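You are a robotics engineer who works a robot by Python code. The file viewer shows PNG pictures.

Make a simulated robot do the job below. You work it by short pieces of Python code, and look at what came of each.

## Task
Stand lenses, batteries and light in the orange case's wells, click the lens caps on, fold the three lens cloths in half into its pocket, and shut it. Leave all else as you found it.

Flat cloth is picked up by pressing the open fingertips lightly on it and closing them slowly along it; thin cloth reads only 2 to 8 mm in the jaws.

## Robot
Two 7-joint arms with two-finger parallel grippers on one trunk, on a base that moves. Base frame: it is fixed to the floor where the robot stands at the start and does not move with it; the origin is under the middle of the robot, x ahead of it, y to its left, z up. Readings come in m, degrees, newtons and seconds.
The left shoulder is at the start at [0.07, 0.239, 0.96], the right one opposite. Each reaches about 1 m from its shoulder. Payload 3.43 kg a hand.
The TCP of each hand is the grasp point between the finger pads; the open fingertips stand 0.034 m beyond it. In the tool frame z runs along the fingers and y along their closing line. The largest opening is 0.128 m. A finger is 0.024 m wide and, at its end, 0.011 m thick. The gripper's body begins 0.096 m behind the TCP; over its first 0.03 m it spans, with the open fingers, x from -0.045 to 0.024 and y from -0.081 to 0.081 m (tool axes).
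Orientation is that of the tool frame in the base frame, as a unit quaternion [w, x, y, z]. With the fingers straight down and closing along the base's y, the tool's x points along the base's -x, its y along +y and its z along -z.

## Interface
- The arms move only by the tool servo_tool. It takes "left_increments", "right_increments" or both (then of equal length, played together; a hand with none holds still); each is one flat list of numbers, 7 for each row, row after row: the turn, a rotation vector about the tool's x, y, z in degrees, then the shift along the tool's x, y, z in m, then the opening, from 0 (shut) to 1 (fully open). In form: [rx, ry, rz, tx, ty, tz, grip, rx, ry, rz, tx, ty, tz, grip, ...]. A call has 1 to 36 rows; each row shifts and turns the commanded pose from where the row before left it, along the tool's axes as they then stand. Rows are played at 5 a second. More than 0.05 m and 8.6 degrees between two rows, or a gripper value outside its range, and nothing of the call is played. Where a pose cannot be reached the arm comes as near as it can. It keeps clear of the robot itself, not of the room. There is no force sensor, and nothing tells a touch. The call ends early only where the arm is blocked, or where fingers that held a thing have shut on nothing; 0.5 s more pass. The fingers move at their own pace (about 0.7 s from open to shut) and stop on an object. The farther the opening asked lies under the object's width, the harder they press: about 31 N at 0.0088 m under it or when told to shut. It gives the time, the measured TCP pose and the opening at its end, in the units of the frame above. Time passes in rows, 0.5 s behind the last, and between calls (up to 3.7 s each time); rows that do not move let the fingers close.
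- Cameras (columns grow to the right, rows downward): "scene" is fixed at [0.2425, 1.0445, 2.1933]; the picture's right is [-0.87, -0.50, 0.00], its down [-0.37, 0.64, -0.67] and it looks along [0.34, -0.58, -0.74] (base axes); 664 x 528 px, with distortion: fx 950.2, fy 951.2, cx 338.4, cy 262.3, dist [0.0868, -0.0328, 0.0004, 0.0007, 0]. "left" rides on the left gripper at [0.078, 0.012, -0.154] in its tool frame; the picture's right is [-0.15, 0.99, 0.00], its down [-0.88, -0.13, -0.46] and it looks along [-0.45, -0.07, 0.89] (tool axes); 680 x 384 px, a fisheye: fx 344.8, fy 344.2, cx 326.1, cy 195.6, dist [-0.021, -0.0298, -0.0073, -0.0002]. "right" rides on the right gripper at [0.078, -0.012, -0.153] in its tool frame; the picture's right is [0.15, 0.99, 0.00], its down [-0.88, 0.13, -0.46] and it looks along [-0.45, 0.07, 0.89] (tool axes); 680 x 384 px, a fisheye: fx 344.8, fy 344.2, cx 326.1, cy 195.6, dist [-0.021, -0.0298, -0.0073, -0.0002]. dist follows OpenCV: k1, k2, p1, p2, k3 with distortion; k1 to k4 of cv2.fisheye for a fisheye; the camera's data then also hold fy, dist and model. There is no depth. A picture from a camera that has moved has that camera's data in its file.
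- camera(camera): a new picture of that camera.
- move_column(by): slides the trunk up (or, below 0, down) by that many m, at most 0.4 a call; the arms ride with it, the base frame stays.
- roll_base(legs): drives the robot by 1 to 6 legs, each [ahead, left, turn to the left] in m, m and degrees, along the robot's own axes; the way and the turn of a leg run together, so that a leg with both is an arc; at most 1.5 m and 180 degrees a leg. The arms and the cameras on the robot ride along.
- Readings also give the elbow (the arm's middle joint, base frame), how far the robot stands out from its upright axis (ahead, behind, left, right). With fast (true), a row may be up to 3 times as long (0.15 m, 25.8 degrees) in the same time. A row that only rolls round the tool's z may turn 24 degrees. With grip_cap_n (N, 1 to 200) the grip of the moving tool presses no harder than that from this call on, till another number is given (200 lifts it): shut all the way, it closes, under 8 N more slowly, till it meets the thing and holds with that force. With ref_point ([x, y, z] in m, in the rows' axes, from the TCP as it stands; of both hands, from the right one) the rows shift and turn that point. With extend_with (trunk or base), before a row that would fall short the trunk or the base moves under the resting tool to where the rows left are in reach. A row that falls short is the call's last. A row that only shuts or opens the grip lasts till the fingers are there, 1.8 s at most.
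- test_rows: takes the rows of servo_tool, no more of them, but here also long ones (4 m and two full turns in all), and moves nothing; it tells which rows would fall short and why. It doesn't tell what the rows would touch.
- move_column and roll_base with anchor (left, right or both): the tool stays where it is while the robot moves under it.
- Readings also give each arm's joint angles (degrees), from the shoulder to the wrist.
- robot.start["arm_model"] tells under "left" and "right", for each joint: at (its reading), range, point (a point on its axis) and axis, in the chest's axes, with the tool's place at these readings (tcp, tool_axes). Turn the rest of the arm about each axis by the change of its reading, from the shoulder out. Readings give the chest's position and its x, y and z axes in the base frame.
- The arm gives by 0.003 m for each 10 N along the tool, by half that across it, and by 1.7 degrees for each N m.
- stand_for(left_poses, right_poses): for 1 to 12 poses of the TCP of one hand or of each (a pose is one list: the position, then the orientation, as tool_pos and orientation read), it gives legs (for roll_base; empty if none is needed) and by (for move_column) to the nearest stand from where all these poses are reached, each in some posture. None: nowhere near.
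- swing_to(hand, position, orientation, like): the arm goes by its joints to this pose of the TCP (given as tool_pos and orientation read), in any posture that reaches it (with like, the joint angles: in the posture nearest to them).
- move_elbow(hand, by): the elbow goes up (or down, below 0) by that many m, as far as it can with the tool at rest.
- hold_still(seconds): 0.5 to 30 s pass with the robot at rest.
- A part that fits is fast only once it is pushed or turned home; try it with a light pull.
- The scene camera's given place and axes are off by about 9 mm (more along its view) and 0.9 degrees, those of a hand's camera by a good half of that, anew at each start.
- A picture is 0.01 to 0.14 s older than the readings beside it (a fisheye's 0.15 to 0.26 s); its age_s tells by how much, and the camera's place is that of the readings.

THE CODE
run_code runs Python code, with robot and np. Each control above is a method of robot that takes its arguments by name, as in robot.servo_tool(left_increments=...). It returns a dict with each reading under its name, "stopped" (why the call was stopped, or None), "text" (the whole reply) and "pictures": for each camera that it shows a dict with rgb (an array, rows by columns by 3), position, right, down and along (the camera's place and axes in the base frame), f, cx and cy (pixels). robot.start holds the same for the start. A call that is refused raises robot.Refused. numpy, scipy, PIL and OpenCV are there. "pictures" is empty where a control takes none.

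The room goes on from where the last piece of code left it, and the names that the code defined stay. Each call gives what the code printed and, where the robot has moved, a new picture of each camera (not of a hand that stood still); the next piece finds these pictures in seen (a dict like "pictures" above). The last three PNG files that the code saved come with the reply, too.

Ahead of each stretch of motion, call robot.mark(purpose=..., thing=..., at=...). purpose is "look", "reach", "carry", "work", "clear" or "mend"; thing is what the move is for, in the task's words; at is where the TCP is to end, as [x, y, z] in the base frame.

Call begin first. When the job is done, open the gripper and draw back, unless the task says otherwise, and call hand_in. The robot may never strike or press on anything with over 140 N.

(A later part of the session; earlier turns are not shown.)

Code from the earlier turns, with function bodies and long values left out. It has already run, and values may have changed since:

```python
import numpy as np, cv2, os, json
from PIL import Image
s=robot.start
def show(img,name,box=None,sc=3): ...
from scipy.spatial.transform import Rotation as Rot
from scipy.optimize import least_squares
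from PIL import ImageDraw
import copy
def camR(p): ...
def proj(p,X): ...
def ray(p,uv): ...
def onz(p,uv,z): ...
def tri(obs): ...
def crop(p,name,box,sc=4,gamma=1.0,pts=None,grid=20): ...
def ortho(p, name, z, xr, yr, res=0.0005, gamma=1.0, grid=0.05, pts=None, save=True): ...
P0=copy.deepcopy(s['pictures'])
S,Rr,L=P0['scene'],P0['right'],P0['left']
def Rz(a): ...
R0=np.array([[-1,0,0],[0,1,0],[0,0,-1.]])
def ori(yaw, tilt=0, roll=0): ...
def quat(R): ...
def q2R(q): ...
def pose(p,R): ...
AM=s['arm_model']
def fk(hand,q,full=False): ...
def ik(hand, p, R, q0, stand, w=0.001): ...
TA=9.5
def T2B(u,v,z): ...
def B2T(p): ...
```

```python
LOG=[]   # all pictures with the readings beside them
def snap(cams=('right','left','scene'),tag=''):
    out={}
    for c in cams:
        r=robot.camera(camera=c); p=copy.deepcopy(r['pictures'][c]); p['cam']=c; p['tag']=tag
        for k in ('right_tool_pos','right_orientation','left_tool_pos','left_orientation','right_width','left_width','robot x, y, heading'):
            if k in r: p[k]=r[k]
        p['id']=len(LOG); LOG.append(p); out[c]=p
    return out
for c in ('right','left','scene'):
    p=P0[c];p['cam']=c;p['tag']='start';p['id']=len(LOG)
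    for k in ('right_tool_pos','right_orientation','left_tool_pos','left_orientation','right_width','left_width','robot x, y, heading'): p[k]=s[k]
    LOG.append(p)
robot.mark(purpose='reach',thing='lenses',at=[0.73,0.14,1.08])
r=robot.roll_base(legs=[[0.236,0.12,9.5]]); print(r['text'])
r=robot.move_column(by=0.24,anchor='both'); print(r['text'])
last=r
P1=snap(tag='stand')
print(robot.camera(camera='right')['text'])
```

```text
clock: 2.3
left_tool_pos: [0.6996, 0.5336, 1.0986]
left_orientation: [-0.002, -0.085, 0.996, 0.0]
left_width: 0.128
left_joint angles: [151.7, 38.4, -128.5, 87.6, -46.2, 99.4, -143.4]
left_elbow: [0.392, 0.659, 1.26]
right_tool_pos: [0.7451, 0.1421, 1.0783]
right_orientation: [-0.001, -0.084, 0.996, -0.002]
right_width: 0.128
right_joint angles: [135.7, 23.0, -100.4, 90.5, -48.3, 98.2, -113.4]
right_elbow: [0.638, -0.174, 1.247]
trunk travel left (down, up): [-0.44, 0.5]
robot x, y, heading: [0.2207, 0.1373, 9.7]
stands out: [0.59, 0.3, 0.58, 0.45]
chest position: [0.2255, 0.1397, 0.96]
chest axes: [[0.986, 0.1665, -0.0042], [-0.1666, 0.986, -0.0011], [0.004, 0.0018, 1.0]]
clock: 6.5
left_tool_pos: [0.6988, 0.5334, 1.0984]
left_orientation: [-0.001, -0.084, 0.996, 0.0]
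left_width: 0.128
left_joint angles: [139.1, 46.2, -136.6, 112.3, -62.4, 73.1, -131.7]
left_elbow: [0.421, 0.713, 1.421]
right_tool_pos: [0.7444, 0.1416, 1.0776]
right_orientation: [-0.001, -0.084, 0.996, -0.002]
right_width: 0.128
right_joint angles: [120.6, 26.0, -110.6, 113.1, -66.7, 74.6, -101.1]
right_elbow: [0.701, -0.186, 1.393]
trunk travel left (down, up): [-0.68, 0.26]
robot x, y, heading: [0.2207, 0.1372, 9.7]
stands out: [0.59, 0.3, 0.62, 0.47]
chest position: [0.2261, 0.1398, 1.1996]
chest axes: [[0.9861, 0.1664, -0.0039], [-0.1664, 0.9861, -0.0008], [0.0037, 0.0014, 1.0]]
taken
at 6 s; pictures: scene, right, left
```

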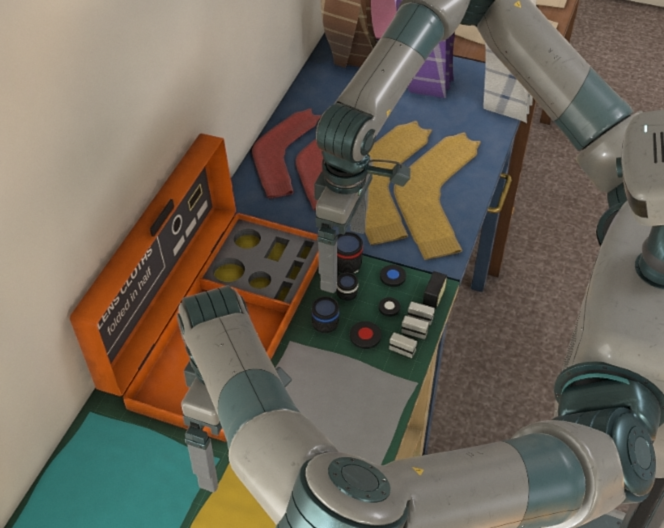

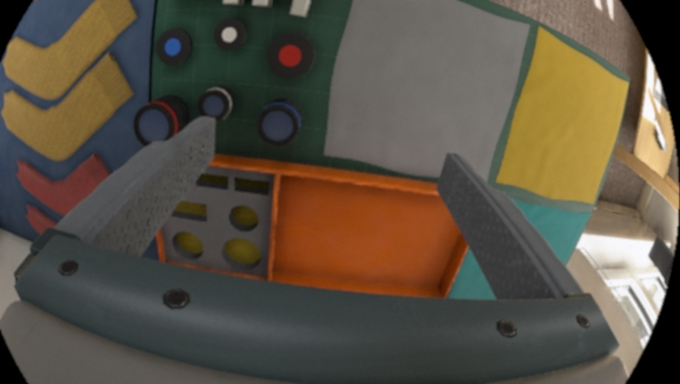

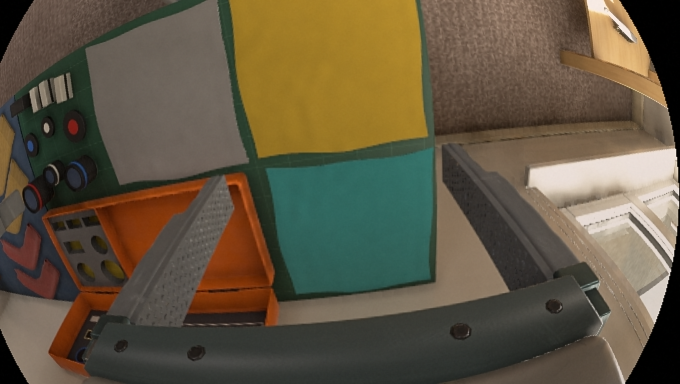

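```python
print([k for k in P1['right']])
def avg(cam,n=6):
    ims=[robot.camera(camera=cam)['pictures'][cam]['rgb'].astype(float) for i in range(n)]
    return np.round(np.mean(ims,0)).astype(np.uint8)
for c in P1:
    P1[c]['rgb']=avg(c)
    for k in ('right_tool_pos','right_orientation','left_tool_pos','left_orientation','right_width','left_width'): P1[c][k]=last[k]
    print(c,P1[c]['position'],P1[c]['right'],P1[c]['along'])
crop(P1['scene'],'a.png',(190,200,460,390),5,gamma=0.7)
crop(P1['right'],'b.png',(120,0,400,290),4,gamma=0.7)
crop(P1['left'],'c.png',(0,0,300,310),4,gamma=0.7)
```

```text
['position', 'right', 'down', 'along', 'f', 'cx', 'cy', 'fy', 'dist', 'model', 'age_s', 'rgb', 'cam', 'tag', 'id']
right [0.6693 0.1186 1.2315] [-0.3088  0.9512 -0.0034] [ 0.4334  0.1376 -0.8906]
left [0.6208 0.5309 1.2515] [-2.040e-02  9.998e-01  1.000e-04] [ 0.4545  0.0094 -0.8908]
scene [0.2425 1.0445 2.1933] [-0.8652 -0.5014  0.    ] [ 0.3351 -0.5784 -0.7437]
at 6 s; pictures: a.png, b.png, c.png
```

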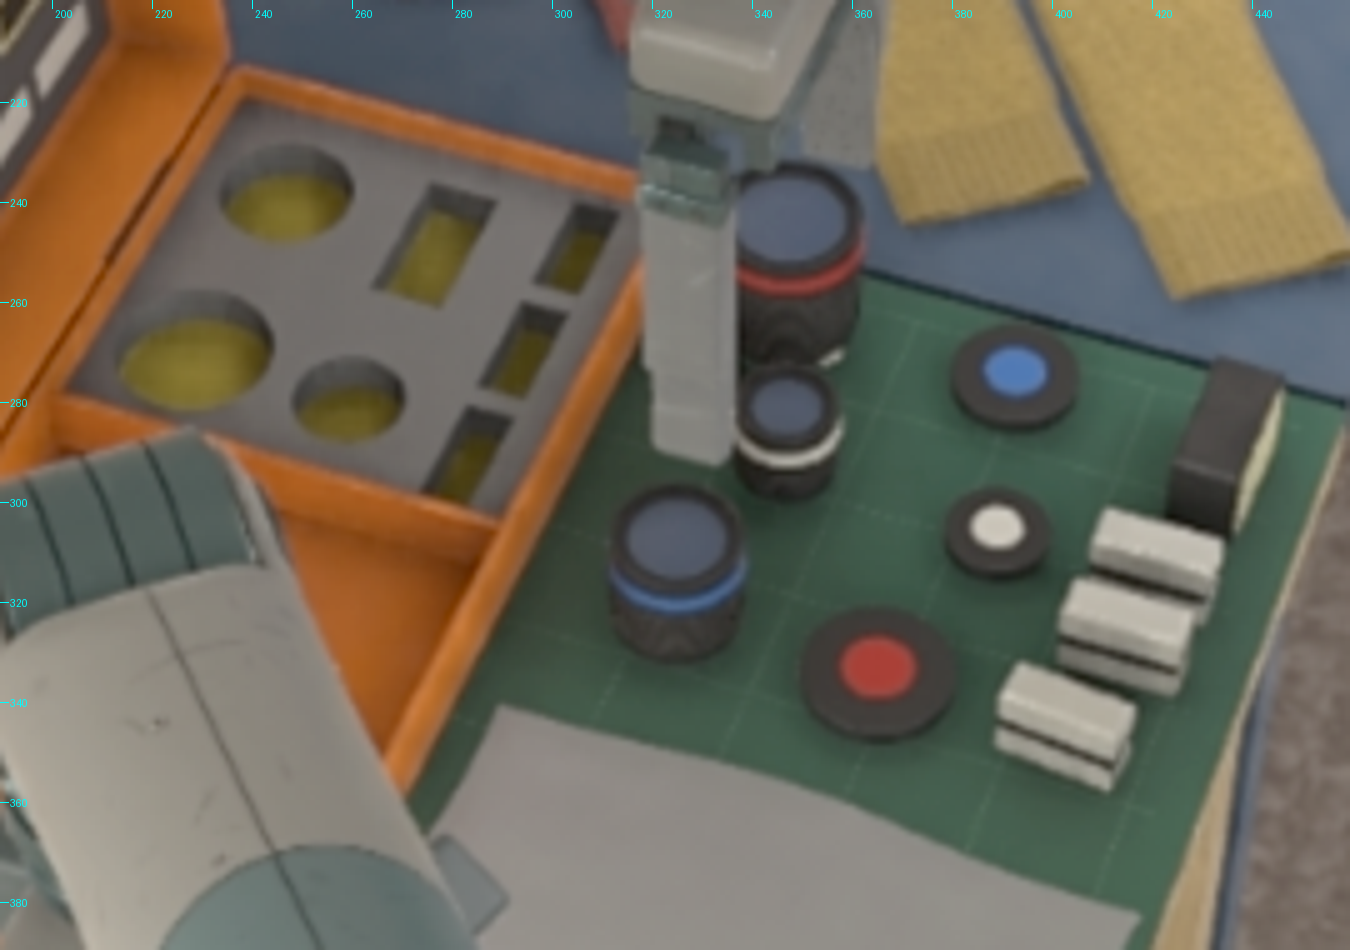

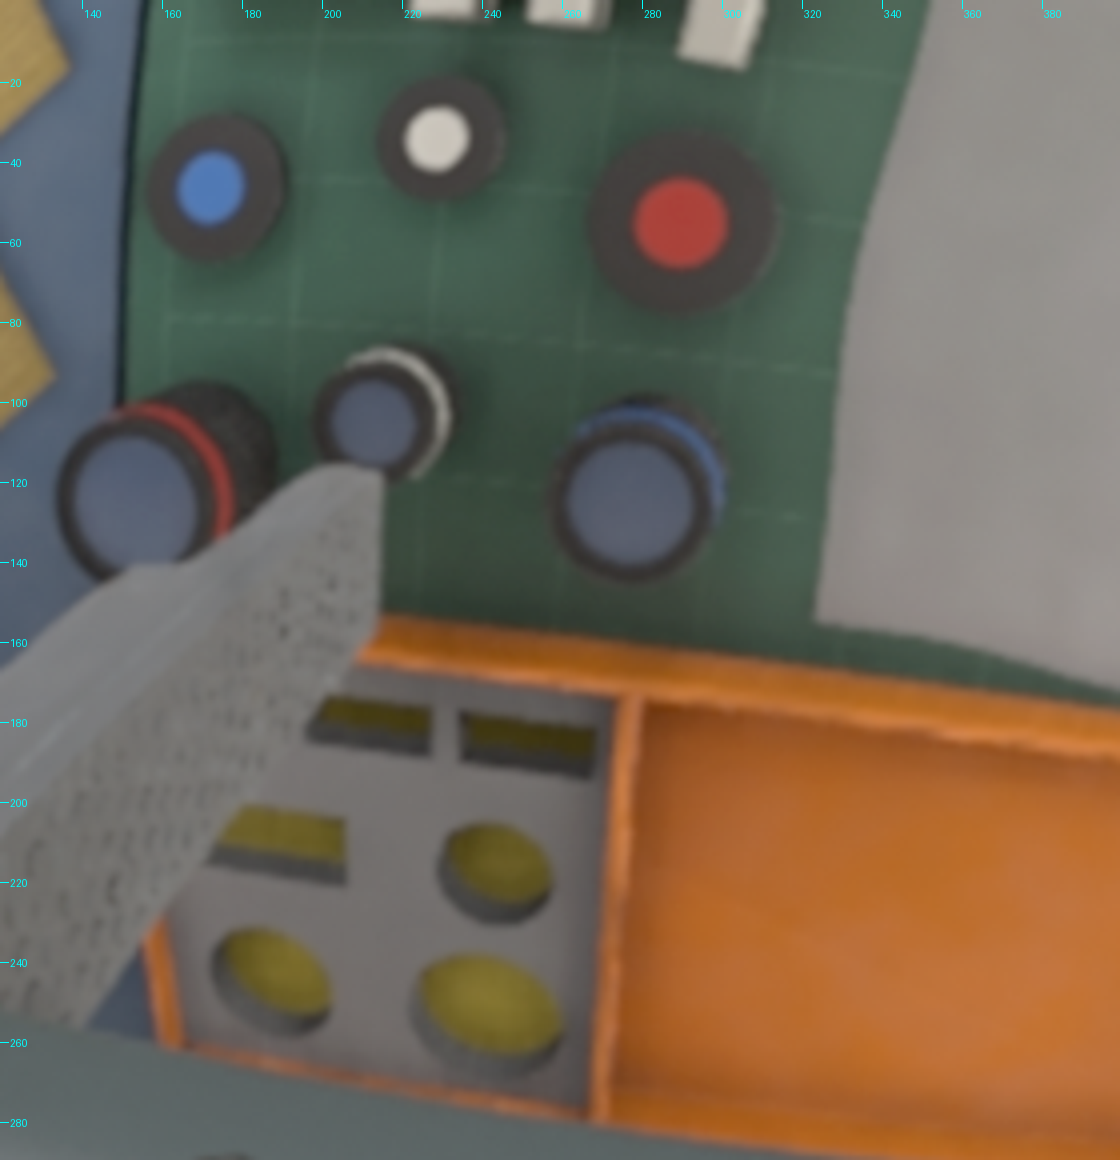

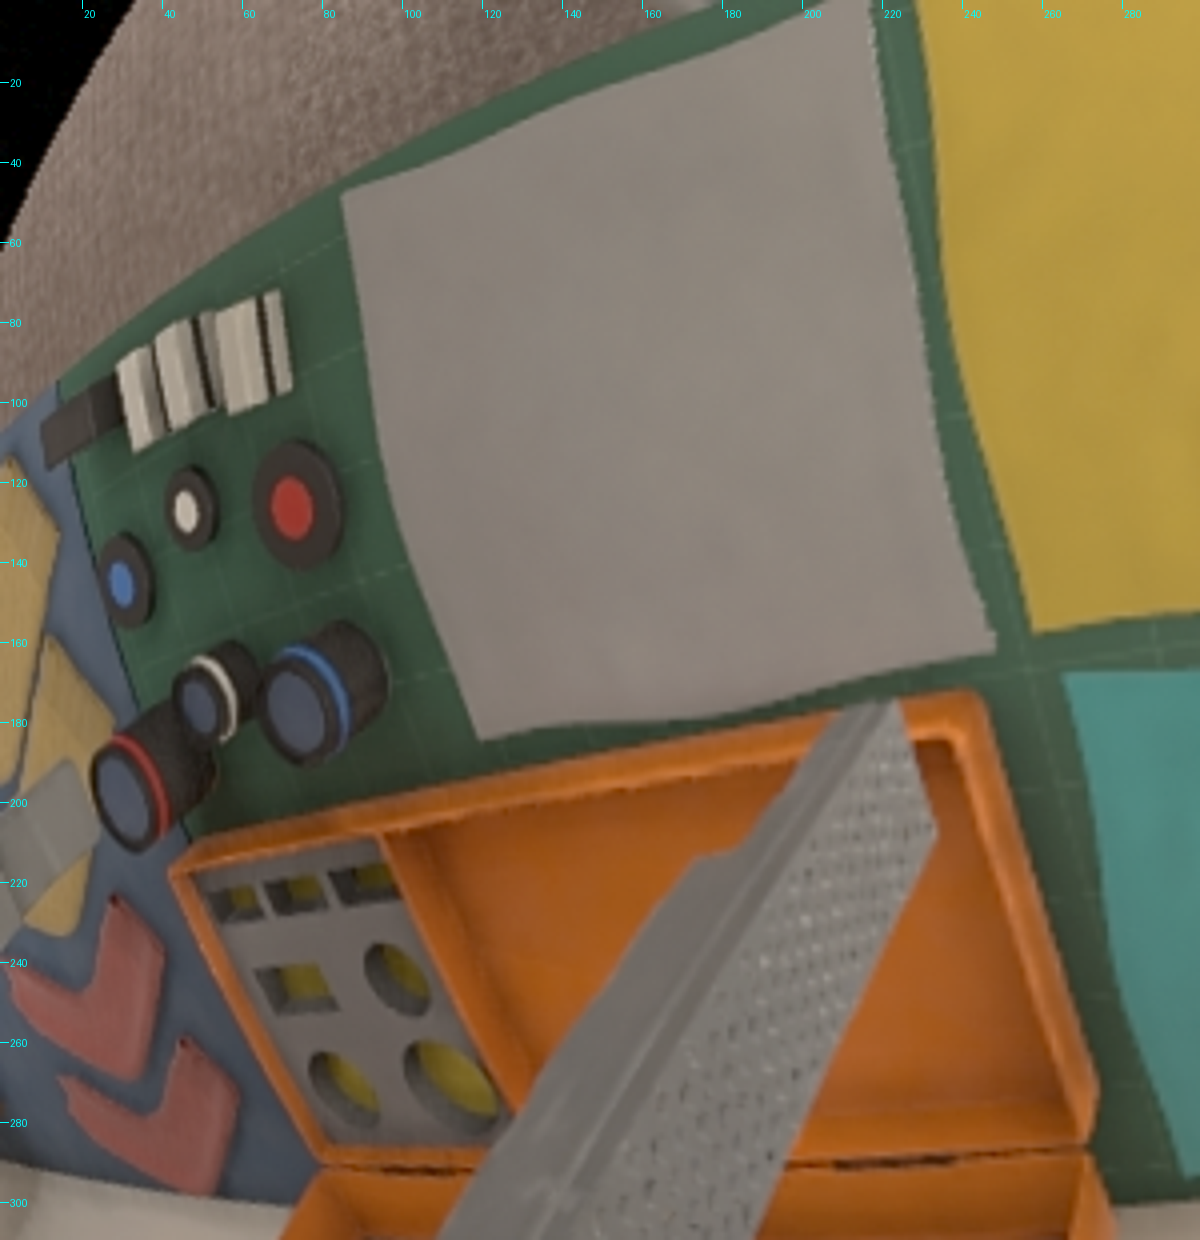

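```python
OBS={}
def add(pid,box,sc,**pts):
    for n,(x,y) in pts.items(): OBS[(pid,n)]=np.array([box[0]+x/sc-.5,box[1]+y/sc-.5])
add(5,(190,200),5,rdot=(878,668),wdot=(997,526),bdot=(1015,371),bgl=(677,539),wgl=(787,407),rgl=(790,216),gFR=(499,704),gNR=(1142,914),
    rwell=(196,350),bwell=(287,193),wwell=(349,399),LNL=(441,308),LFL=(373,287),LFR=(430,182),LNR=(497,201),
    B1FR=(575,201),B1NR=(621,210),B1NL=(581,296),B1FL=(534,282),B2FR=(522,301),B2NR=(569,310),B2NL=(526,401),B2FL=(479,388),B3FR=(467,405),B3NR=(514,416),s1=(1177,299),s2=(908,224))
add(3,(120,0),4,rdot=(680,223),wdot=(437,139),bdot=(211,188),bgl=(632,503),wgl=(374,421),rgl=(134,502),gFR=(815,623),rwell=(487,1015),bwell=(271,982),wwell=(495,874),
    LNL=(347,817),LFL=(347,886),B2NL=(432,706),B2FL=(432,759),B3NR=(459,710),B3FR=(459,762),B3NL=(597,727),B3FL=(593,780),s1=(70,67),s2=(55,378))
add(4,(0,0),4,rdot=(292,508),wdot=(186,511),bdot=(122,586),bgl=(296,713),wgl=(198,703),rgl=(125,794),gFR=(480,741),gNR=(341,194),gFL=(996,652),yFR=(1033,633),tNR=(1063,672),wwell=(397,979),bwell=(345,1088),rwell=(452,1079))
add(0,(270,140),6,rdot=(877,592),wdot=(572,534),bdot=(259,598),gFR=(1003,917),wgl=(549,876))
add(0,(420,130),5,gNL=(825,189),yNR=(856,179))
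add(1,(0,0),2,gNR=(437,301),gNL=(763,198),gFL=(830,489),gFR=(555,556),yNR=(781,185),yNL=(1080,120),yFL=(1096,401),yFR=(845,480),tNR=(859,491),bgl=(461,565))
add(2,(0,330),3,gNL=(1117,514),gFL=(698,362),yFR=(694,386),yNR=(1114,539),tNR=(660,384),tFR=(269,245))
crop(P1['right'],'a.png',(440,0,680,310),4,gamma=0.7)
crop(P1['left'],'b.png',(230,100,470,320),5,gamma=0.7)
crop(LOG[0],'c.png',(130,130,350,300),5,gamma=0.7)
```

```text
at 6 s; pictures: a.png, b.png, c.png
```

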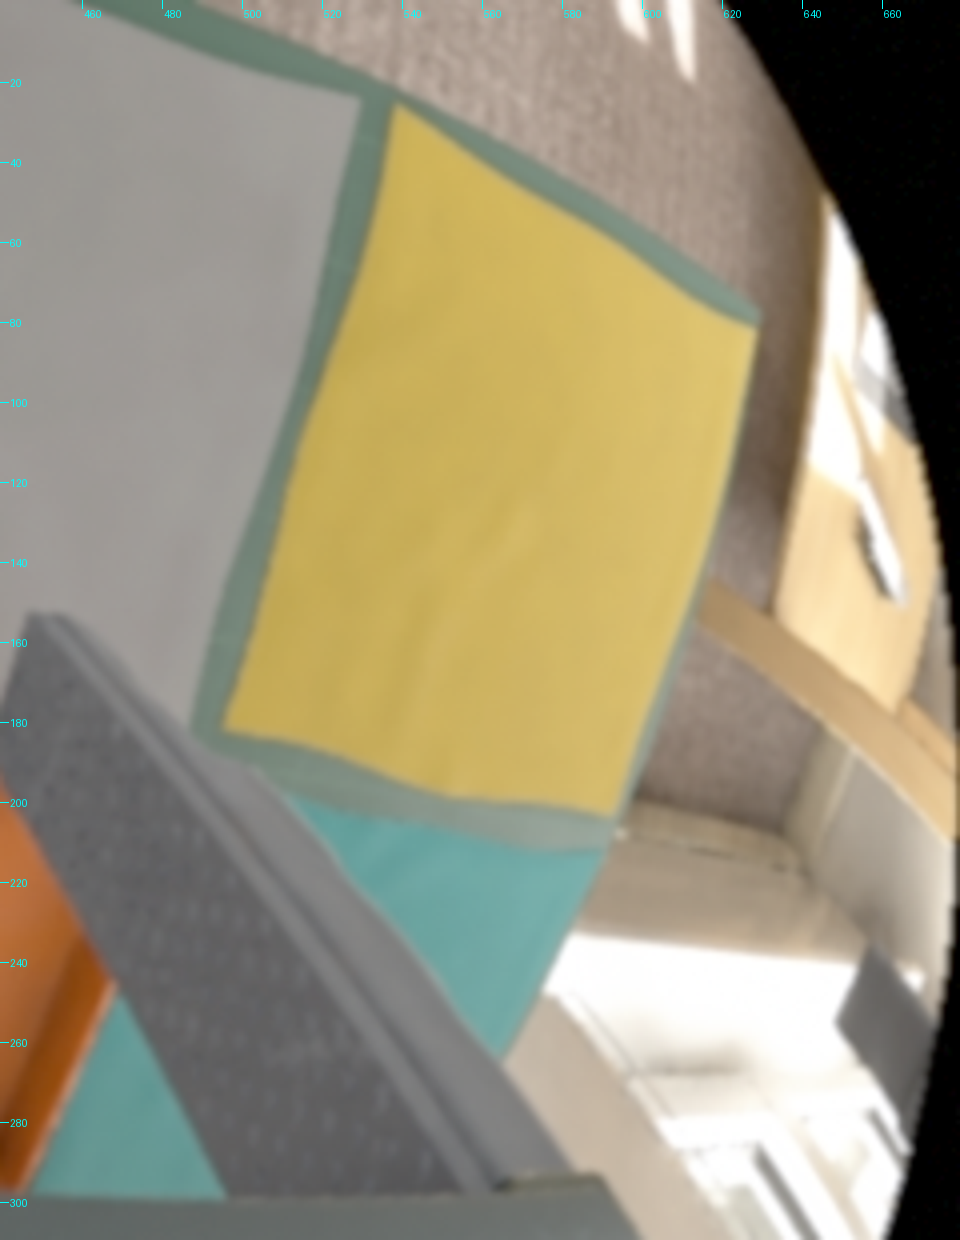

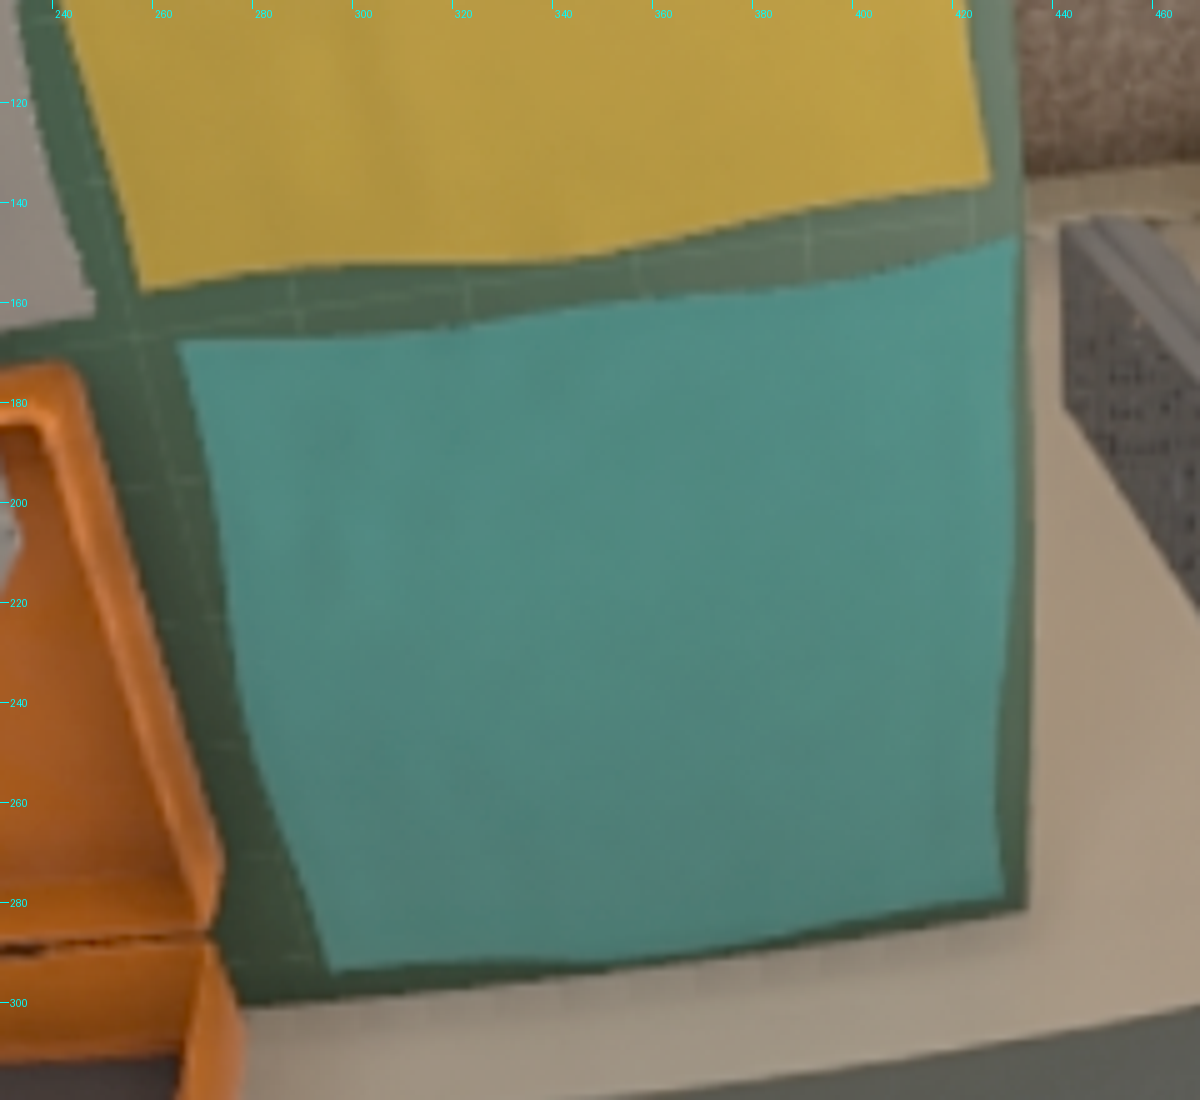

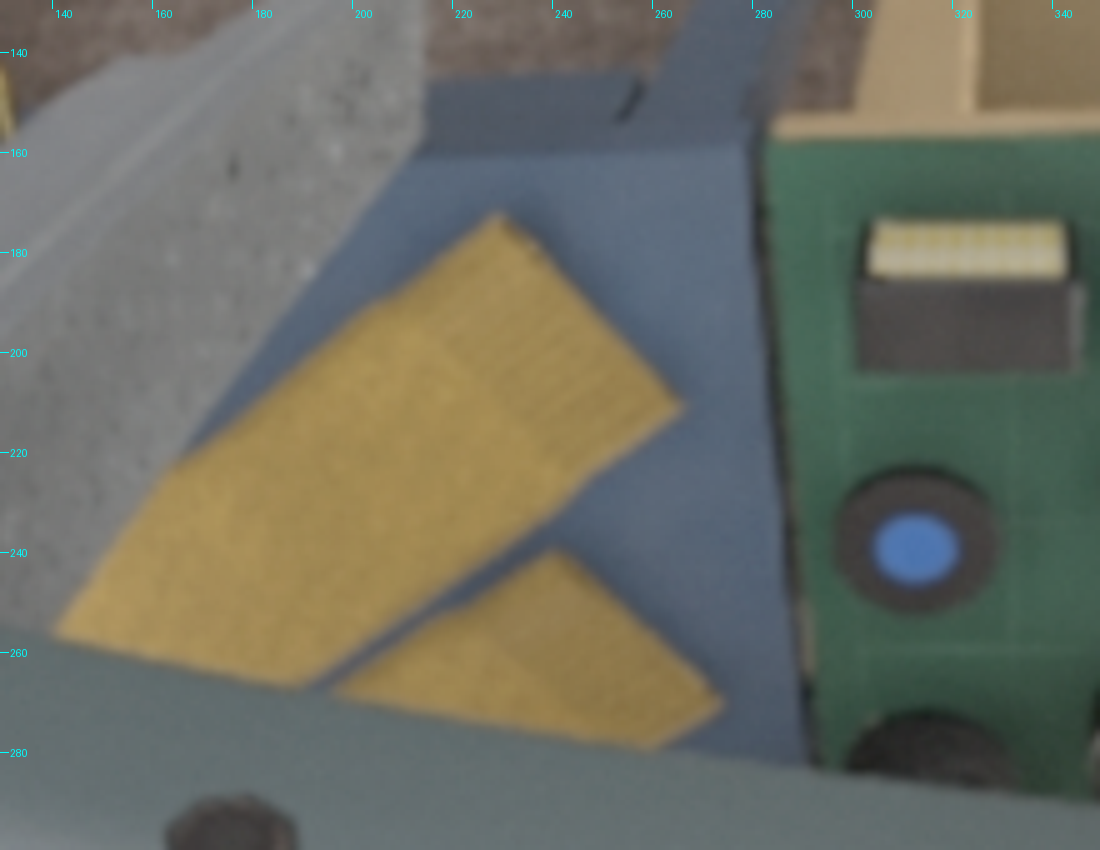

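```python
add(3,(440,0),4,gNL=(362,97),yNR=(396,101),yNL=(759,328),yFL=(614,816),yFR=(221,731))
add(4,(230,100),5,yFL=(991,183),tNL=(1018,236),tFL=(1005,895),tFR=(331,973))
add(0,(130,130),5,s1=(686,406),s2=(727,705))
CAL={c:np.zeros(6) for c in ('scene','left','right')}
def corr(p,cal=None,extra=None):
    c=(cal or CAL)[p['cam']].copy()
    if extra is not None: c=c+extra
    R=camR(p); q=dict(p)
    q['position']=p['position']+R@c[:3]
    R2=R@Rot.from_rotvec(c[3:]).as_matrix()
    q['right'],q['down'],q['along']=R2.T
    return q
PT={}
TABLEPTS=['gFR','gNR','gNL','gFL','yFR','yNR','yNL','yFL','tNR','tFR','tNL','tFL']
FOAMPTS=['rwell','bwell','wwell','LNL','LFL','LFR','LNR']+[b+c for b in('B1','B2','B3') for c in('FR','NR','NL','FL')]
def BA(verbose=True,sig=0.5):
    global CAL,PT,PE
    names=sorted({n for _,n in OBS})
    names=[n for n in names if sum(1 for k in OBS if k[1]==n)>=2 or n in TABLEPTS+FOAMPTS]
    for n in names:
        if n not in PT:
            o=[(corr(LOG[i]),uv) for (i,m),uv in OBS.items() if m==n]
            PT[n]=tri(o)[0] if len(o)>1 else onz(o[0][0],o[0][1],0.8)[0]
    pids=sorted({i for i,_ in OBS}); hp=[i for i in pids if LOG[i]['cam']!='scene']
    idx={n:k for k,n in enumerate(names)}
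    per={i:([idx[n] for (j,n) in OBS if j==i and n in idx],np.array([uv for (j,n),uv in OBS.items() if j==i and n in idx])) for i in pids}
    x0=np.r_[CAL['scene'],CAL['left'],CAL['right'],np.zeros(6*len(hp)),np.array([PT[n] for n in names]).ravel()]
    def un(x): return {'scene':x[:6],'left':x[6:12],'right':x[12:18]},{i:x[18+6*k:24+6*k] for k,i in enumerate(hp)},x[18+6*len(hp):].reshape(-1,3)
    def f(x):
        cal,pe,X=un(x); res=[]
        for i in pids:
            res.append(((proj(corr(LOG[i],cal,pe.get(i)),X[per[i][0]])-per[i][1])/sig).ravel())
        res.append(cal['scene']/np.r_[[.006,.006,.012],[.01]*3])
        for c in('left','right'): res.append(cal[c]/np.r_[[.003]*3,[.006]*3])
        for i in hp: res.append(pe[i]/(np.r_[[.001]*3,[.002]*3] if LOG[i]['tag']=='start' else np.r_[[.0006]*3,[.0015]*3]))
        for grp,sg in((TABLEPTS,.0007),(FOAMPTS,.0004),(['rdot','wdot','bdot'],.0005)):
            z=np.array([X[idx[n],2] for n in grp if n in idx]); res.append((z-z.mean())/sg)
        return np.concatenate(res)
    r=least_squares(f,x0,loss='soft_l1',x_scale=1e-3,max_nfev=40)
    CAL,PE,X=un(r.x)
    for n in names: PT[n]=X[idx[n]]
    cov=np.linalg.inv(r.jac.T@r.jac); sd=np.sqrt(np.diag(cov)); sdx=sd[18+6*len(hp):].reshape(-1,3)
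    if verbose:
        for c in CAL: print(c,(CAL[c][:3]*1000).round(1),np.degrees(CAL[c][3:]).round(2))
        print('sd right',(sd[12:15]*1000).round(1),np.degrees(sd[15:18]).round(2))
        for i in pids:
            e=proj(corr(LOG[i],CAL,PE.get(i)),X[per[i][0]])-per[i][1]
            print(i,LOG[i]['cam'],'rms',np.sqrt((e**2).mean()).round(2),[(names[k],d.round(1).tolist()) for k,d in zip(per[i][0],e) if np.abs(d).max()>1.2], (PE[i][:3]*1000).round(1) if i in PE else '',np.degrees(PE[i][3:]).round(2) if i in PE else '')
        for n in names: print(n,PT[n].round(4),'T',B2T(PT[n]).round(4)[:2],(sdx[idx[n]]*1000).round(1))
BA()
```

```text
scene [  1.6   0.2 -18.4] [-0.2   0.48 -0.23]
left [-2.  -4.3 -3.9] [ 0.01 -0.91  0.07]
right [ 0.2  4.8 11.8] [-0.4  -0.32 -0.14]
sd right [2.7 4.8 6.1] [0.2  0.21 0.19]
0 right rms 0.15 [] [0.4 0.1 0.1] [-0.02  0.04 -0.04]
1 left rms 0.25 [] [-0.1 -0.  -0.4] [ 0.01  0.02 -0.11]
2 scene rms 0.45 [('tNR', [0.1, 1.3])]  
3 right rms 0.13 [] [-0.1  0.1  0.1] [-0.01 -0.04  0.01]
4 left rms 0.31 [('rwell', [-0.4, 1.3])] [-0.  -0.1  0. ] [-0.   -0.03  0.06]
5 scene rms 0.21 []  
B1FL [ 0.9283 -0.0072  0.8068] T [ 0.9144 -0.1604] [5.9 4.  6.5]
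B1FR [ 0.9372 -0.0531  0.8068] T [ 0.9155 -0.207 ] [6.  4.1 6.5]
B1NL [ 0.9084 -0.0103  0.8068] T [ 0.8942 -0.1601] [5.8 3.9 6.5]
B1NR [ 0.9186 -0.0582  0.8068] T [ 0.8964 -0.2091] [6.  4.1 6.5]
B2FL [0.9185 0.0508 0.8068] T [ 0.9143 -0.1015] [5.7 3.6 6.5]
B2FR [0.9271 0.0038 0.8068] T [ 0.915  -0.1493] [5.9 3.9 6.5]
B2NL [0.8988 0.0471 0.8068] T [ 0.8942 -0.1019] [5.6 3.6 6.5]
B2NR [ 0.9086 -0.0015  0.8068] T [ 0.8959 -0.1515] [5.8 3.9 6.5]
B3FL [0.909  0.1076 0.8068] T [ 0.9143 -0.0439] [5.6 3.5 6.5]
B3FR [0.9171 0.0605 0.8068] T [ 0.9145 -0.0917] [5.7 3.6 6.5]
B3NL [0.889  0.1042 0.8068] T [ 0.894 -0.044] [5.5 3.5 6.5]
B3NR [0.8978 0.0565 0.8068] T [ 0.8948 -0.0924] [5.6 3.6 6.5]
LFL [0.9821 0.0275 0.8068] T [ 0.9732 -0.1349] [5.9 3.8 6.5]
LFR [ 0.9932 -0.0324  0.8068] T [ 0.9742 -0.1959] [6.2 4.2 6.5]
LNL [0.9526 0.0235 0.8068] T [ 0.9434 -0.1341] [5.8 3.8 6.5]
LNR [ 0.9643 -0.0372  0.8068] T [ 0.9449 -0.1958] [6.1 4.1 6.5]
bdot [ 0.7454 -0.0719  0.7958] T [ 0.7233 -0.194 ] [5.5 3.5 6.3]
bgl [0.8007 0.0974 0.8359] T [ 0.8058 -0.0361] [5.3 3.3 6.3]
bwell [1.0393 0.0017 0.8068] T [ 1.0254 -0.1699] [6.2 4.  6.5]
gFL [0.7994 0.41   0.7878] T [0.8561 0.2725] [4.9 3.3 6.2]
gFR [0.838  0.1646 0.7875] T [0.8537 0.0241] [5.3 3.3 6.2]
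gNL [0.55   0.3735 0.7876] T [0.6041 0.2776] [4.5 2.9 6.2]
gNR [0.5888 0.1287 0.7877] T [0.602  0.0298] [4.9 3.2 6.2]
rdot [0.7212 0.0843 0.7959] T [ 0.7253 -0.0359] [5.2 3.2 6.3]
rgl [ 0.8401 -0.0577  0.8442] T [ 0.8191 -0.1956] [5.8 4.  6.9]
rwell [1.0227 0.0906 0.8067] T [ 1.0236 -0.0794] [6.  3.8 6.5]
s1 [ 0.7115 -0.1459  0.7865] T [ 0.6776 -0.2613] [5.7 3.7 6.6]
s2 [ 0.8246 -0.1259  0.7874] T [ 0.7926 -0.2603] [6.  3.8 6.7]
tFL [1.0199 0.7181 0.7877] T [1.1245 0.5399] [5.7 4.6 6.3]
tFR [1.0574 0.4708 0.7878] T [1.1206 0.2899] [5.9 3.9 6.3]
tNL [0.7693 0.6808 0.7877] T [0.8711 0.5444] [4.7 3.9 6.3]
tNR [0.8075 0.4348 0.7879] T [0.8682 0.2956] [4.9 3.3 6.3]
wdot [0.7144 0.002  0.7959] T [ 0.7049 -0.1159] [5.3 3.3 6.3]
wgl [0.8009 0.0123 0.8255] T [ 0.7919 -0.1201] [5.5 3.4 6.4]
wwell [0.9579 0.0815 0.8068] T [ 0.9582 -0.0777] [5.7 3.7 6.5]
yFL [0.7537 0.6702 0.7877] T [0.854  0.5366] [4.6 3.8 6.3]
yFR [0.7926 0.4239 0.7875] T [0.8517 0.2872] [4.9 3.2 6.2]
yNL [0.5038 0.6339 0.7878] T [0.6015 0.542 ] [4.3 3.7 6.3]
yNR [0.5431 0.3874 0.7879] T [0.5996 0.2925] [4.5 2.9 6.2]
at 6 s; pictures: none, as the robot has not moved
```

```python
def toolpose(p,hand): return np.array(p[hand+'_tool_pos']),q2R(p[hand+'_orientation'])
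def tipsT(w): return np.array([[x,sy*w/2,0.034] for sy in(-1,1) for x in(0.012,-0.012)])
for hand,pid,nm in(('right',3,'a.png'),('left',4,'b.png')):
    p=LOG[pid]; t,R=toolpose(p,hand)
    print(hand,R.T@(p['position']-t), (R.T@camR(p)).T.round(4))
    X=tipsT(0.128)@R.T+t
    print(proj(p,X).round(1),proj(corr(p),X).round(1))
    crop(p,nm,(170,100,500,260),4,gamma=0.7,pts=proj(p,X))
p=LOG[5]
X=np.vstack([np.array([[x,y,0.034] for y in(-.075,-.064,.064,.075) for x in(0.012,-0.012)])@toolpose(p,h)[1].T+toolpose(p,h)[0] for h in('right','left')])
crop(p,'c.png',(170,200,400,510),4,gamma=0.7,pts=proj(corr(p),X))
```

```text
right [ 0.07824968 -0.01068452 -0.15367839] [[ 1.451e-01  9.894e-01 -1.000e-04]
 [-8.799e-01  1.290e-01 -4.573e-01]
 [-4.525e-01  6.640e-02  8.893e-01]]
[[219.8 137.1]
 [218.9 174. ]
 [431.9 166.2]
 [421.9 200.7]] [[215.6 122.8]
 [214.6 162.1]
 [439.4 154.3]
 [428.8 191. ]]
left [ 0.07762205  0.01062475 -0.15294375] [[-1.473e-01  9.891e-01 -2.000e-04]
 [-8.801e-01 -1.312e-01 -4.563e-01]
 [-4.514e-01 -6.700e-02  8.898e-01]]
[[220.  166.3]
 [230.1 200.9]
 [432.9 136.6]
 [433.9 173.7]] [[230.2 173.9]
 [240.2 207.7]
 [439.6 144.7]
 [440.4 180.9]]
at 6 s; pictures: a.png, b.png, c.png
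```

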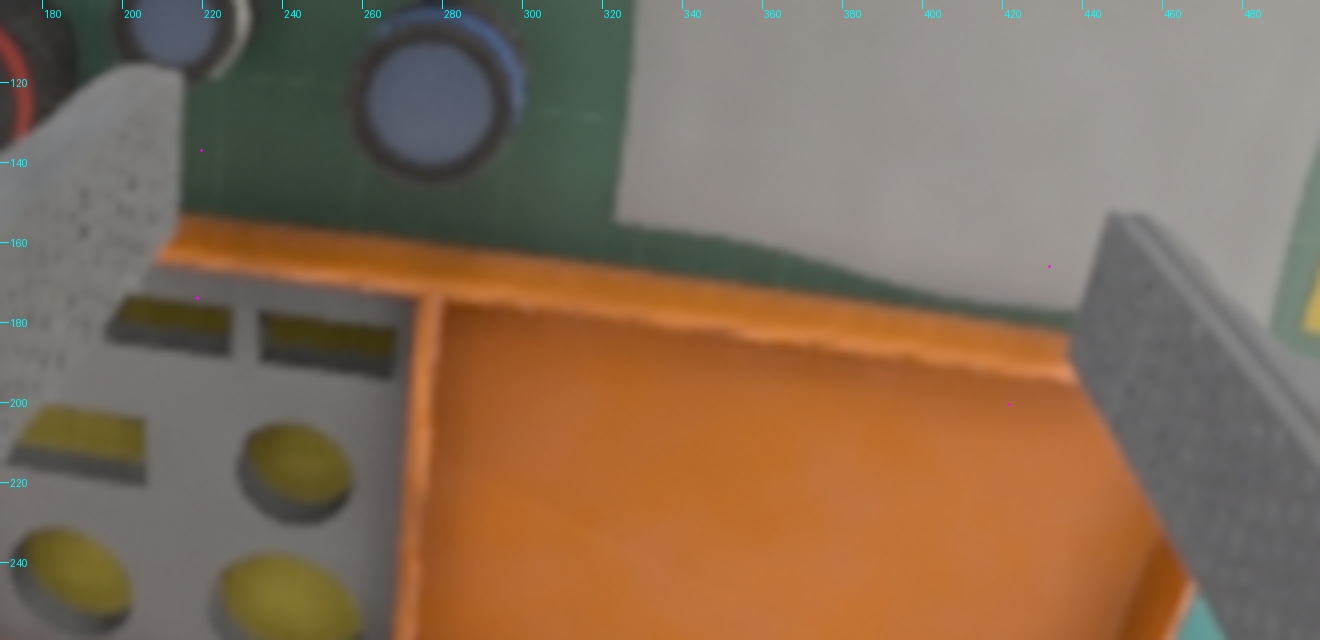

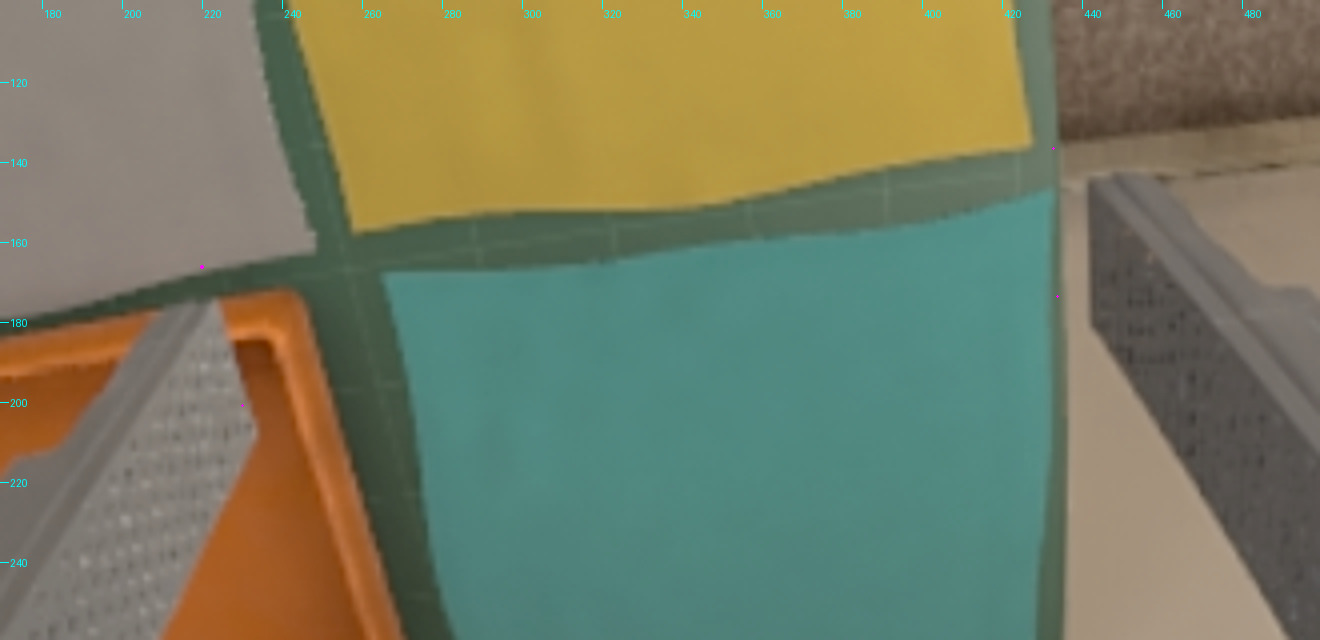

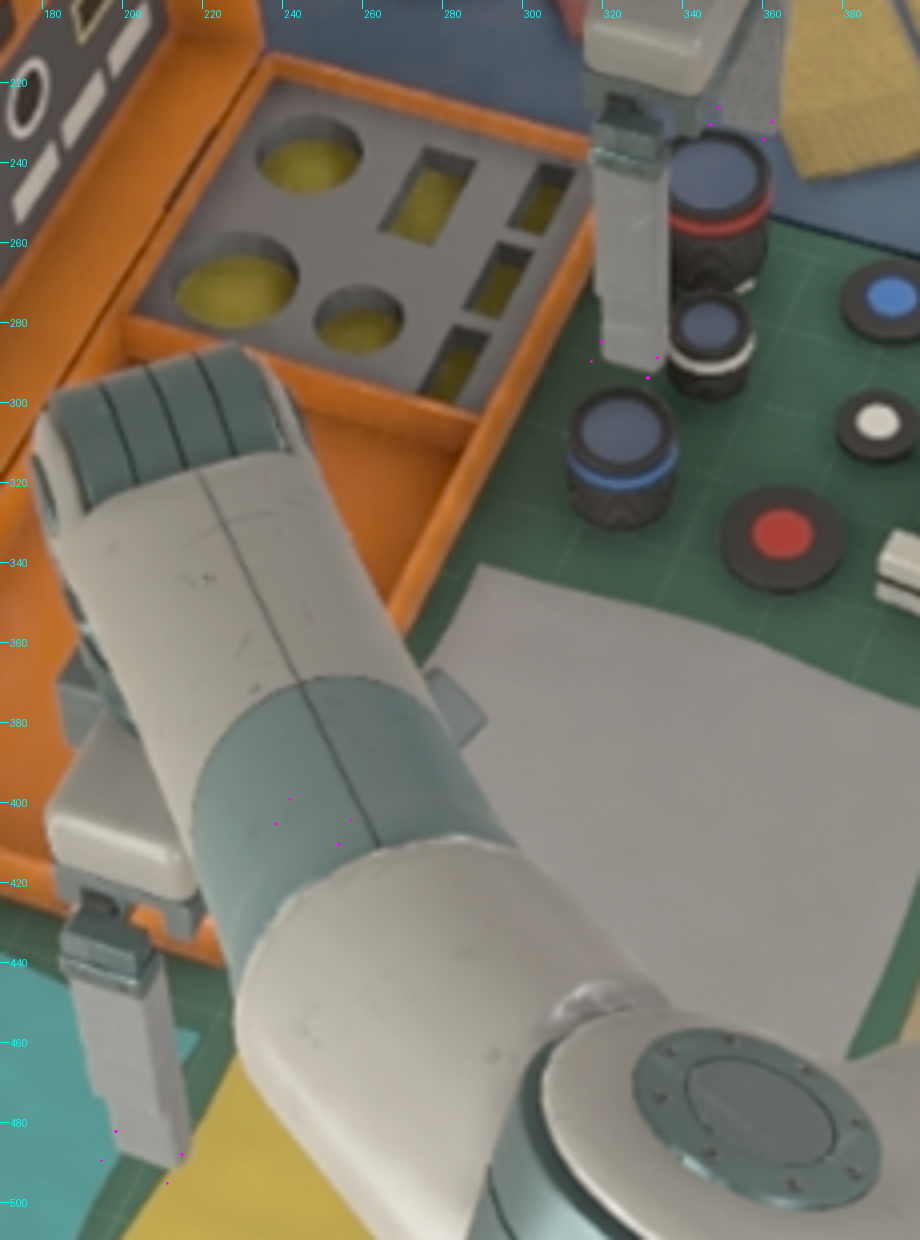

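```python
TIP=[(3,'right',1,-1,(215.2,118.5)),(3,'right',-1,-1,(214,157)),(3,'right',1,1,(446.5,152.2)),(3,'right',-1,1,(436.3,188.5)),
     (4,'left',1,-1,(223.8,174)),(4,'left',-1,-1,(233.7,207.7)),(4,'left',1,1,(441.6,144.0)),(4,'left',-1,1,(441.8,181))]
STIP=[(5,'right',(0.012,0.075,0.034),(333,292)),(5,'left',(0.012,0.075,0.034),(213,491.7)),(2,'left',(0.012,0.075,0.034),(394.5,416.3))]
FG=np.zeros(3); EXTRA=[]
def BA(verbose=True,sig=0.4,only=None):
    global CAL,PT,PE,FG
    names=sorted({n for _,n in OBS})
    names=[n for n in names if sum(1 for k in OBS if k[1]==n)>=2 or n in TABLEPTS+FOAMPTS]
    for n in names:
        if n not in PT:
            o=[(corr(LOG[i]),uv) for (i,m),uv in OBS.items() if m==n]
            PT[n]=tri(o)[0] if len(o)>1 else onz(o[0][0],o[0][1],0.8)[0]
    pids=sorted({i for i,n in OBS if n in names}); hp=[i for i in pids if LOG[i]['cam']!='scene']
    idx={n:k for k,n in enumerate(names)}
    per={i:([idx[n] for (j,n) in OBS if j==i and n in idx],np.array([uv for (j,n),uv in OBS.items() if j==i and n in idx])) for i in pids}
    x0=np.r_[CAL['scene'],CAL['left'],CAL['right'],FG,np.zeros(6*len(hp)),np.array([PT[n] for n in names]).ravel()]
    def un(x): return {'scene':x[:6],'left':x[6:12],'right':x[12:18]},{i:x[21+6*k:27+6*k] for k,i in enumerate(hp)},x[21+6*len(hp):].reshape(-1,3)
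    def tipres(x):
        cal,pe,X=un(x); fg=x[18:21]; res=[]
        for i,h,sx,sy,uv in TIP:
            t,R=toolpose(LOG[i],h); q=np.array([sx*(0.012+fg[0]),sy*(LOG[i][h+'_width']/2+fg[1]),0.034+fg[2]])
            res.append((proj(corr(LOG[i],cal),R@q+t)[0]-uv)/0.7)
        for i,h,q,uv in STIP:
            t,R=toolpose(LOG[i],h); res.append((proj(corr(LOG[i],cal),R@(np.array(q)+[0,0,fg[2]])+t)[0]-uv)/1.2)
        return np.array(res)
    def f(x):
        cal,pe,X=un(x); res=[]
        for i in pids:
            res.append(((proj(corr(LOG[i],cal,pe.get(i)),X[per[i][0]])-per[i][1])/sig).ravel())
        res.append(cal['scene']/np.r_[[.008,.008,.016],[.01]*3])
        for c in('left','right'): res.append(cal[c]/np.r_[[.005,.005,.008],[.008]*3])
        for i in hp: res.append(pe[i]/(np.r_[[.001]*3,[.002]*3] if LOG[i]['tag']=='start' else np.r_[[.0006]*3,[.0015]*3]))
        for grp,sg in((TABLEPTS,.0007),(FOAMPTS,.0004),(['rdot','wdot','bdot'],.0005)):
            z=np.array([X[idx[n],2] for n in grp if n in idx]); res.append((z-z.mean())/sg)
        res.append(tipres(x).ravel()); res.append(x[18:21]/np.array([.001,.0005,.001]))
        for g in EXTRA: res.append(np.atleast_1d(g({n:X[idx[n]] for n in names},cal)))
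        return np.concatenate(res)
    r=least_squares(f,x0,loss='soft_l1',x_scale=1e-3,max_nfev=30)
    CAL,PE,X=un(r.x); FG=r.x[18:21]
    for n in names: PT[n]=X[idx[n]]
    cov=np.linalg.inv(r.jac.T@r.jac); sd=np.sqrt(np.diag(cov)); sdx=sd[21+6*len(hp):].reshape(-1,3)
    if verbose:
        for c in CAL: print(c,(CAL[c][:3]*1000).round(1),np.degrees(CAL[c][3:]).round(2))
        print('sd right',(sd[12:15]*1000).round(1),np.degrees(sd[15:18]).round(2),'FG',(FG*1000).round(1),'tip',tipres(r.x).round(1).tolist())
        for i in pids:
            e=proj(corr(LOG[i],CAL,PE.get(i)),X[per[i][0]])-per[i][1]
            print(i,LOG[i]['cam'],'rms',np.sqrt((e**2).mean()).round(2),[(names[k],d.round(1).tolist()) for k,d in zip(per[i][0],e) if np.abs(d).max()>1.2], (PE[i][:3]*1000).round(1) if i in PE else '',np.degrees(PE[i][3:]).round(2) if i in PE else '')
        for n in names:
            if only is None or n in only: print(n,PT[n].round(4),'T',B2T(PT[n]).round(4)[:2],(sdx[idx[n]]*1000).round(1))
BA()
```

```text
scene [  1.8   7.3 -19.1] [-0.05  0.33 -0.31]
left [-0.1 -4.9  4. ] [-0.08 -0.96 -0.11]
right [-1.7  6.  19.2] [-0.4  -0.35 -0.33]
sd right [0.6 0.8 1.7] [0.18 0.16 0.12] FG [-0.5  0.  -0.2] tip [[-0.2, -0.3], [-0.2, 0.8], [0.5, -0.3], [-0.4, -0.0], [0.1, 0.2], [0.3, -0.1], [-0.4, 0.6], [0.3, -0.7], [0.8, -0.1], [0.5, 0.3], [-0.8, 0.6]]
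0 right rms 0.13 [] [ 0.2 -0.  -0.1] [ 0.    0.03 -0.04]
1 left rms 0.26 [] [-0.5 -0.  -0.9] [ 0.02 -0.   -0.11]
2 scene rms 0.45 [('tNR', [0.1, 1.3])]  
3 right rms 0.13 [] [0.1 0.  0.3] [-0.01 -0.01  0.03]
4 left rms 0.31 [('rwell', [-0.3, 1.4])] [-0.  -0.1  0.1] [-0.01 -0.03  0.06]
5 scene rms 0.21 []  
B1FL [ 0.9351 -0.0081  0.7988] T [ 0.9209 -0.1623] [1.8 1.6 2.3]
B1FR [ 0.9442 -0.0542  0.7988] T [ 0.9223 -0.2093] [1.8 1.7 2.3]
B1NL [ 0.915  -0.0112  0.7988] T [ 0.9006 -0.162 ] [1.7 1.6 2.3]
B1NR [ 0.9255 -0.0594  0.7988] T [ 0.903  -0.2113] [1.8 1.7 2.3]
B2FL [0.925  0.0503 0.7989] T [ 0.9206 -0.1031] [1.6 1.2 2.3]
B2FR [0.9338 0.003  0.7988] T [ 0.9215 -0.1511] [1.8 1.6 2.3]
B2NL [0.9052 0.0465 0.7988] T [ 0.9004 -0.1035] [1.5 1.2 2.3]
B2NR [ 0.9152 -0.0024  0.7988] T [ 0.9023 -0.1534] [1.7 1.6 2.3]
B3FL [0.9153 0.1073 0.7988] T [ 0.9204 -0.0452] [1.5 1.1 2.3]
B3FR [0.9235 0.0601 0.7988] T [ 0.9208 -0.0932] [1.5 1.1 2.3]
B3NL [0.8951 0.1038 0.7988] T [ 0.9    -0.0453] [1.5 1.1 2.3]
B3NR [0.9041 0.056  0.7988] T [ 0.901 -0.094] [1.5 1.1 2.3]
LFL [0.989  0.0271 0.7989] T [ 0.9799 -0.1365] [1.8 1.3 2.3]
LFR [ 1.0004 -0.0333  0.7988] T [ 0.9812 -0.198 ] [1.9 1.8 2.3]
LNL [0.9593 0.0229 0.7989] T [ 0.95   -0.1357] [1.7 1.3 2.3]
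LNR [ 0.9714 -0.0381  0.7988] T [ 0.9518 -0.1979] [1.9 1.7 2.3]
bdot [ 0.7515 -0.0736  0.7875] T [ 0.729  -0.1966] [1.3 1.2 2.1]
bgl [0.8066 0.0968 0.8276] T [ 0.8115 -0.0376] [1.2 0.9 2.1]
bwell [1.0467 0.0012 0.7988] T [ 1.0325 -0.1716] [1.9 1.5 2.3]
gFL [0.8043 0.411  0.7789] T [0.8611 0.2726] [1.4 0.9 2.1]
gFR [0.844  0.1644 0.7787] T [0.8595 0.0229] [1.3 0.9 2. ]
gNL [0.5538 0.3738 0.7785] T [0.6079 0.2772] [1.1 0.9 2.1]
gNR [0.5935 0.1277 0.7788] T [0.6065 0.028 ] [1.2 1.3 2.1]
rdot [0.7267 0.0834 0.7875] T [ 0.7305 -0.0376] [1.2 0.9 2.1]
rgl [ 0.8465 -0.059   0.8362] T [ 0.8252 -0.1979] [1.7 1.8 3. ]
rwell [1.0297 0.0906 0.7987] T [ 1.0305 -0.0806] [1.9 1.3 2.3]
s1 [ 0.7175 -0.1479  0.7785] T [ 0.6833 -0.2643] [1.5 1.4 2.6]
s2 [ 0.8312 -0.1276  0.7794] T [ 0.7987 -0.263 ] [1.9 1.5 2.7]
tFL [1.0248 0.7208 0.7788] T [1.1297 0.5418] [2.6 1.9 2.2]
tFR [1.0636 0.4727 0.779 ] T [1.1271 0.2906] [2.3 1.4 2.2]
tNL [0.7733 0.6826 0.7788] T [0.8753 0.5456] [1.5 1.5 2.2]
tNR [0.8124 0.436  0.7791] T [0.8732 0.2959] [1.4 1.  2.2]
wdot [7.200e-01 7.000e-04 7.877e-01] T [ 0.7102 -0.1181] [1.2 1.  2.1]
wgl [0.8069 0.0113 0.8174] T [ 0.7977 -0.122 ] [1.3 1.1 2.2]
wwell [0.9644 0.0813 0.7989] T [ 0.9646 -0.079 ] [1.6 1.2 2.3]
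yFL [0.7576 0.672  0.7788] T [0.8581 0.5378] [1.4 1.5 2.2]
yFR [0.7975 0.4249 0.7785] T [0.8567 0.2875] [1.3 0.9 2.1]
yNL [0.5068 0.6346 0.779 ] T [0.6046 0.5422] [1.4 1.7 2.2]
yNR [0.5468 0.3877 0.779 ] T [0.6033 0.2921] [1.1 0.9 2.1]
at 6 s; pictures: none, as the robot has not moved
```

```python
def orthoT(p,z,ur,vr,res=0.0003,gamma=0.7,grid=0.02,pts=None,label=True):
    p=corr(p)
    us=np.arange(ur[1],ur[0],-res); vs=np.arange(vr[1],vr[0],-res)
    V,U=np.meshgrid(vs,us)
    X=np.stack([U.ravel(),V.ravel(),np.full(U.size,z)],1)@Rz(TA).T
    uv=proj(p,X).astype(np.float32)
    im=cv2.remap(p['rgb'],uv[:,0].reshape(U.shape),uv[:,1].reshape(U.shape),cv2.INTER_CUBIC)
    im=((im/255.)**gamma*255).astype(np.uint8)
    I=Image.fromarray(im);D=ImageDraw.Draw(I)
    if grid:
        for x in np.arange(np.ceil(ur[0]/grid)*grid,ur[1],grid):
            for y in np.arange(np.ceil(vr[0]/grid)*grid,vr[1],grid):
                a=(vr[1]-y)/res;b=(ur[1]-x)/res
                D.line([a-2,b,a+2,b],fill='cyan');D.line([a,b-2,a,b+2],fill='cyan')
            D.text((2,(ur[1]-x)/res-5),'%.2f'%x,fill='cyan')
        for y in np.arange(np.ceil(vr[0]/grid)*grid,vr[1],grid): D.text(((vr[1]-y)/res-10,2),'%.2f'%y,fill='cyan')
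    if pts is not None:
        for q in np.atleast_2d(pts):
            a=(vr[1]-q[1])/res;b=(ur[1]-q[0])/res; D.ellipse([a-1,b-1,a+1,b+1],fill='magenta')
    return I
def side(ims,name):
    W=sum(i.width for i in ims);H=max(i.height for i in ims);O=Image.new('RGB',(W,H));x=0
    for i in ims: O.paste(i,(x,0));x+=i.width
    O.save(name)
side([orthoT(LOG[i],0.7988,(0.87,1.11),(-0.24,-0.02)) for i in(5,3)],'a.png')
side([orthoT(LOG[i],0.7875,(0.58,0.79),(-0.24,0.0),res=0.0003) for i in(5,0)],'b.png')
side([orthoT(LOG[3],z,(u-.05,u+.05),(v-.05,v+.05),res=0.0002) for z,u,v in((0.8276,0.8115,-0.0376),(0.8174,.7977,-.122),(0.8362,.8252,-.1979))],'c.png')
```

```text
at 6 s; pictures: a.png, b.png, c.png
```

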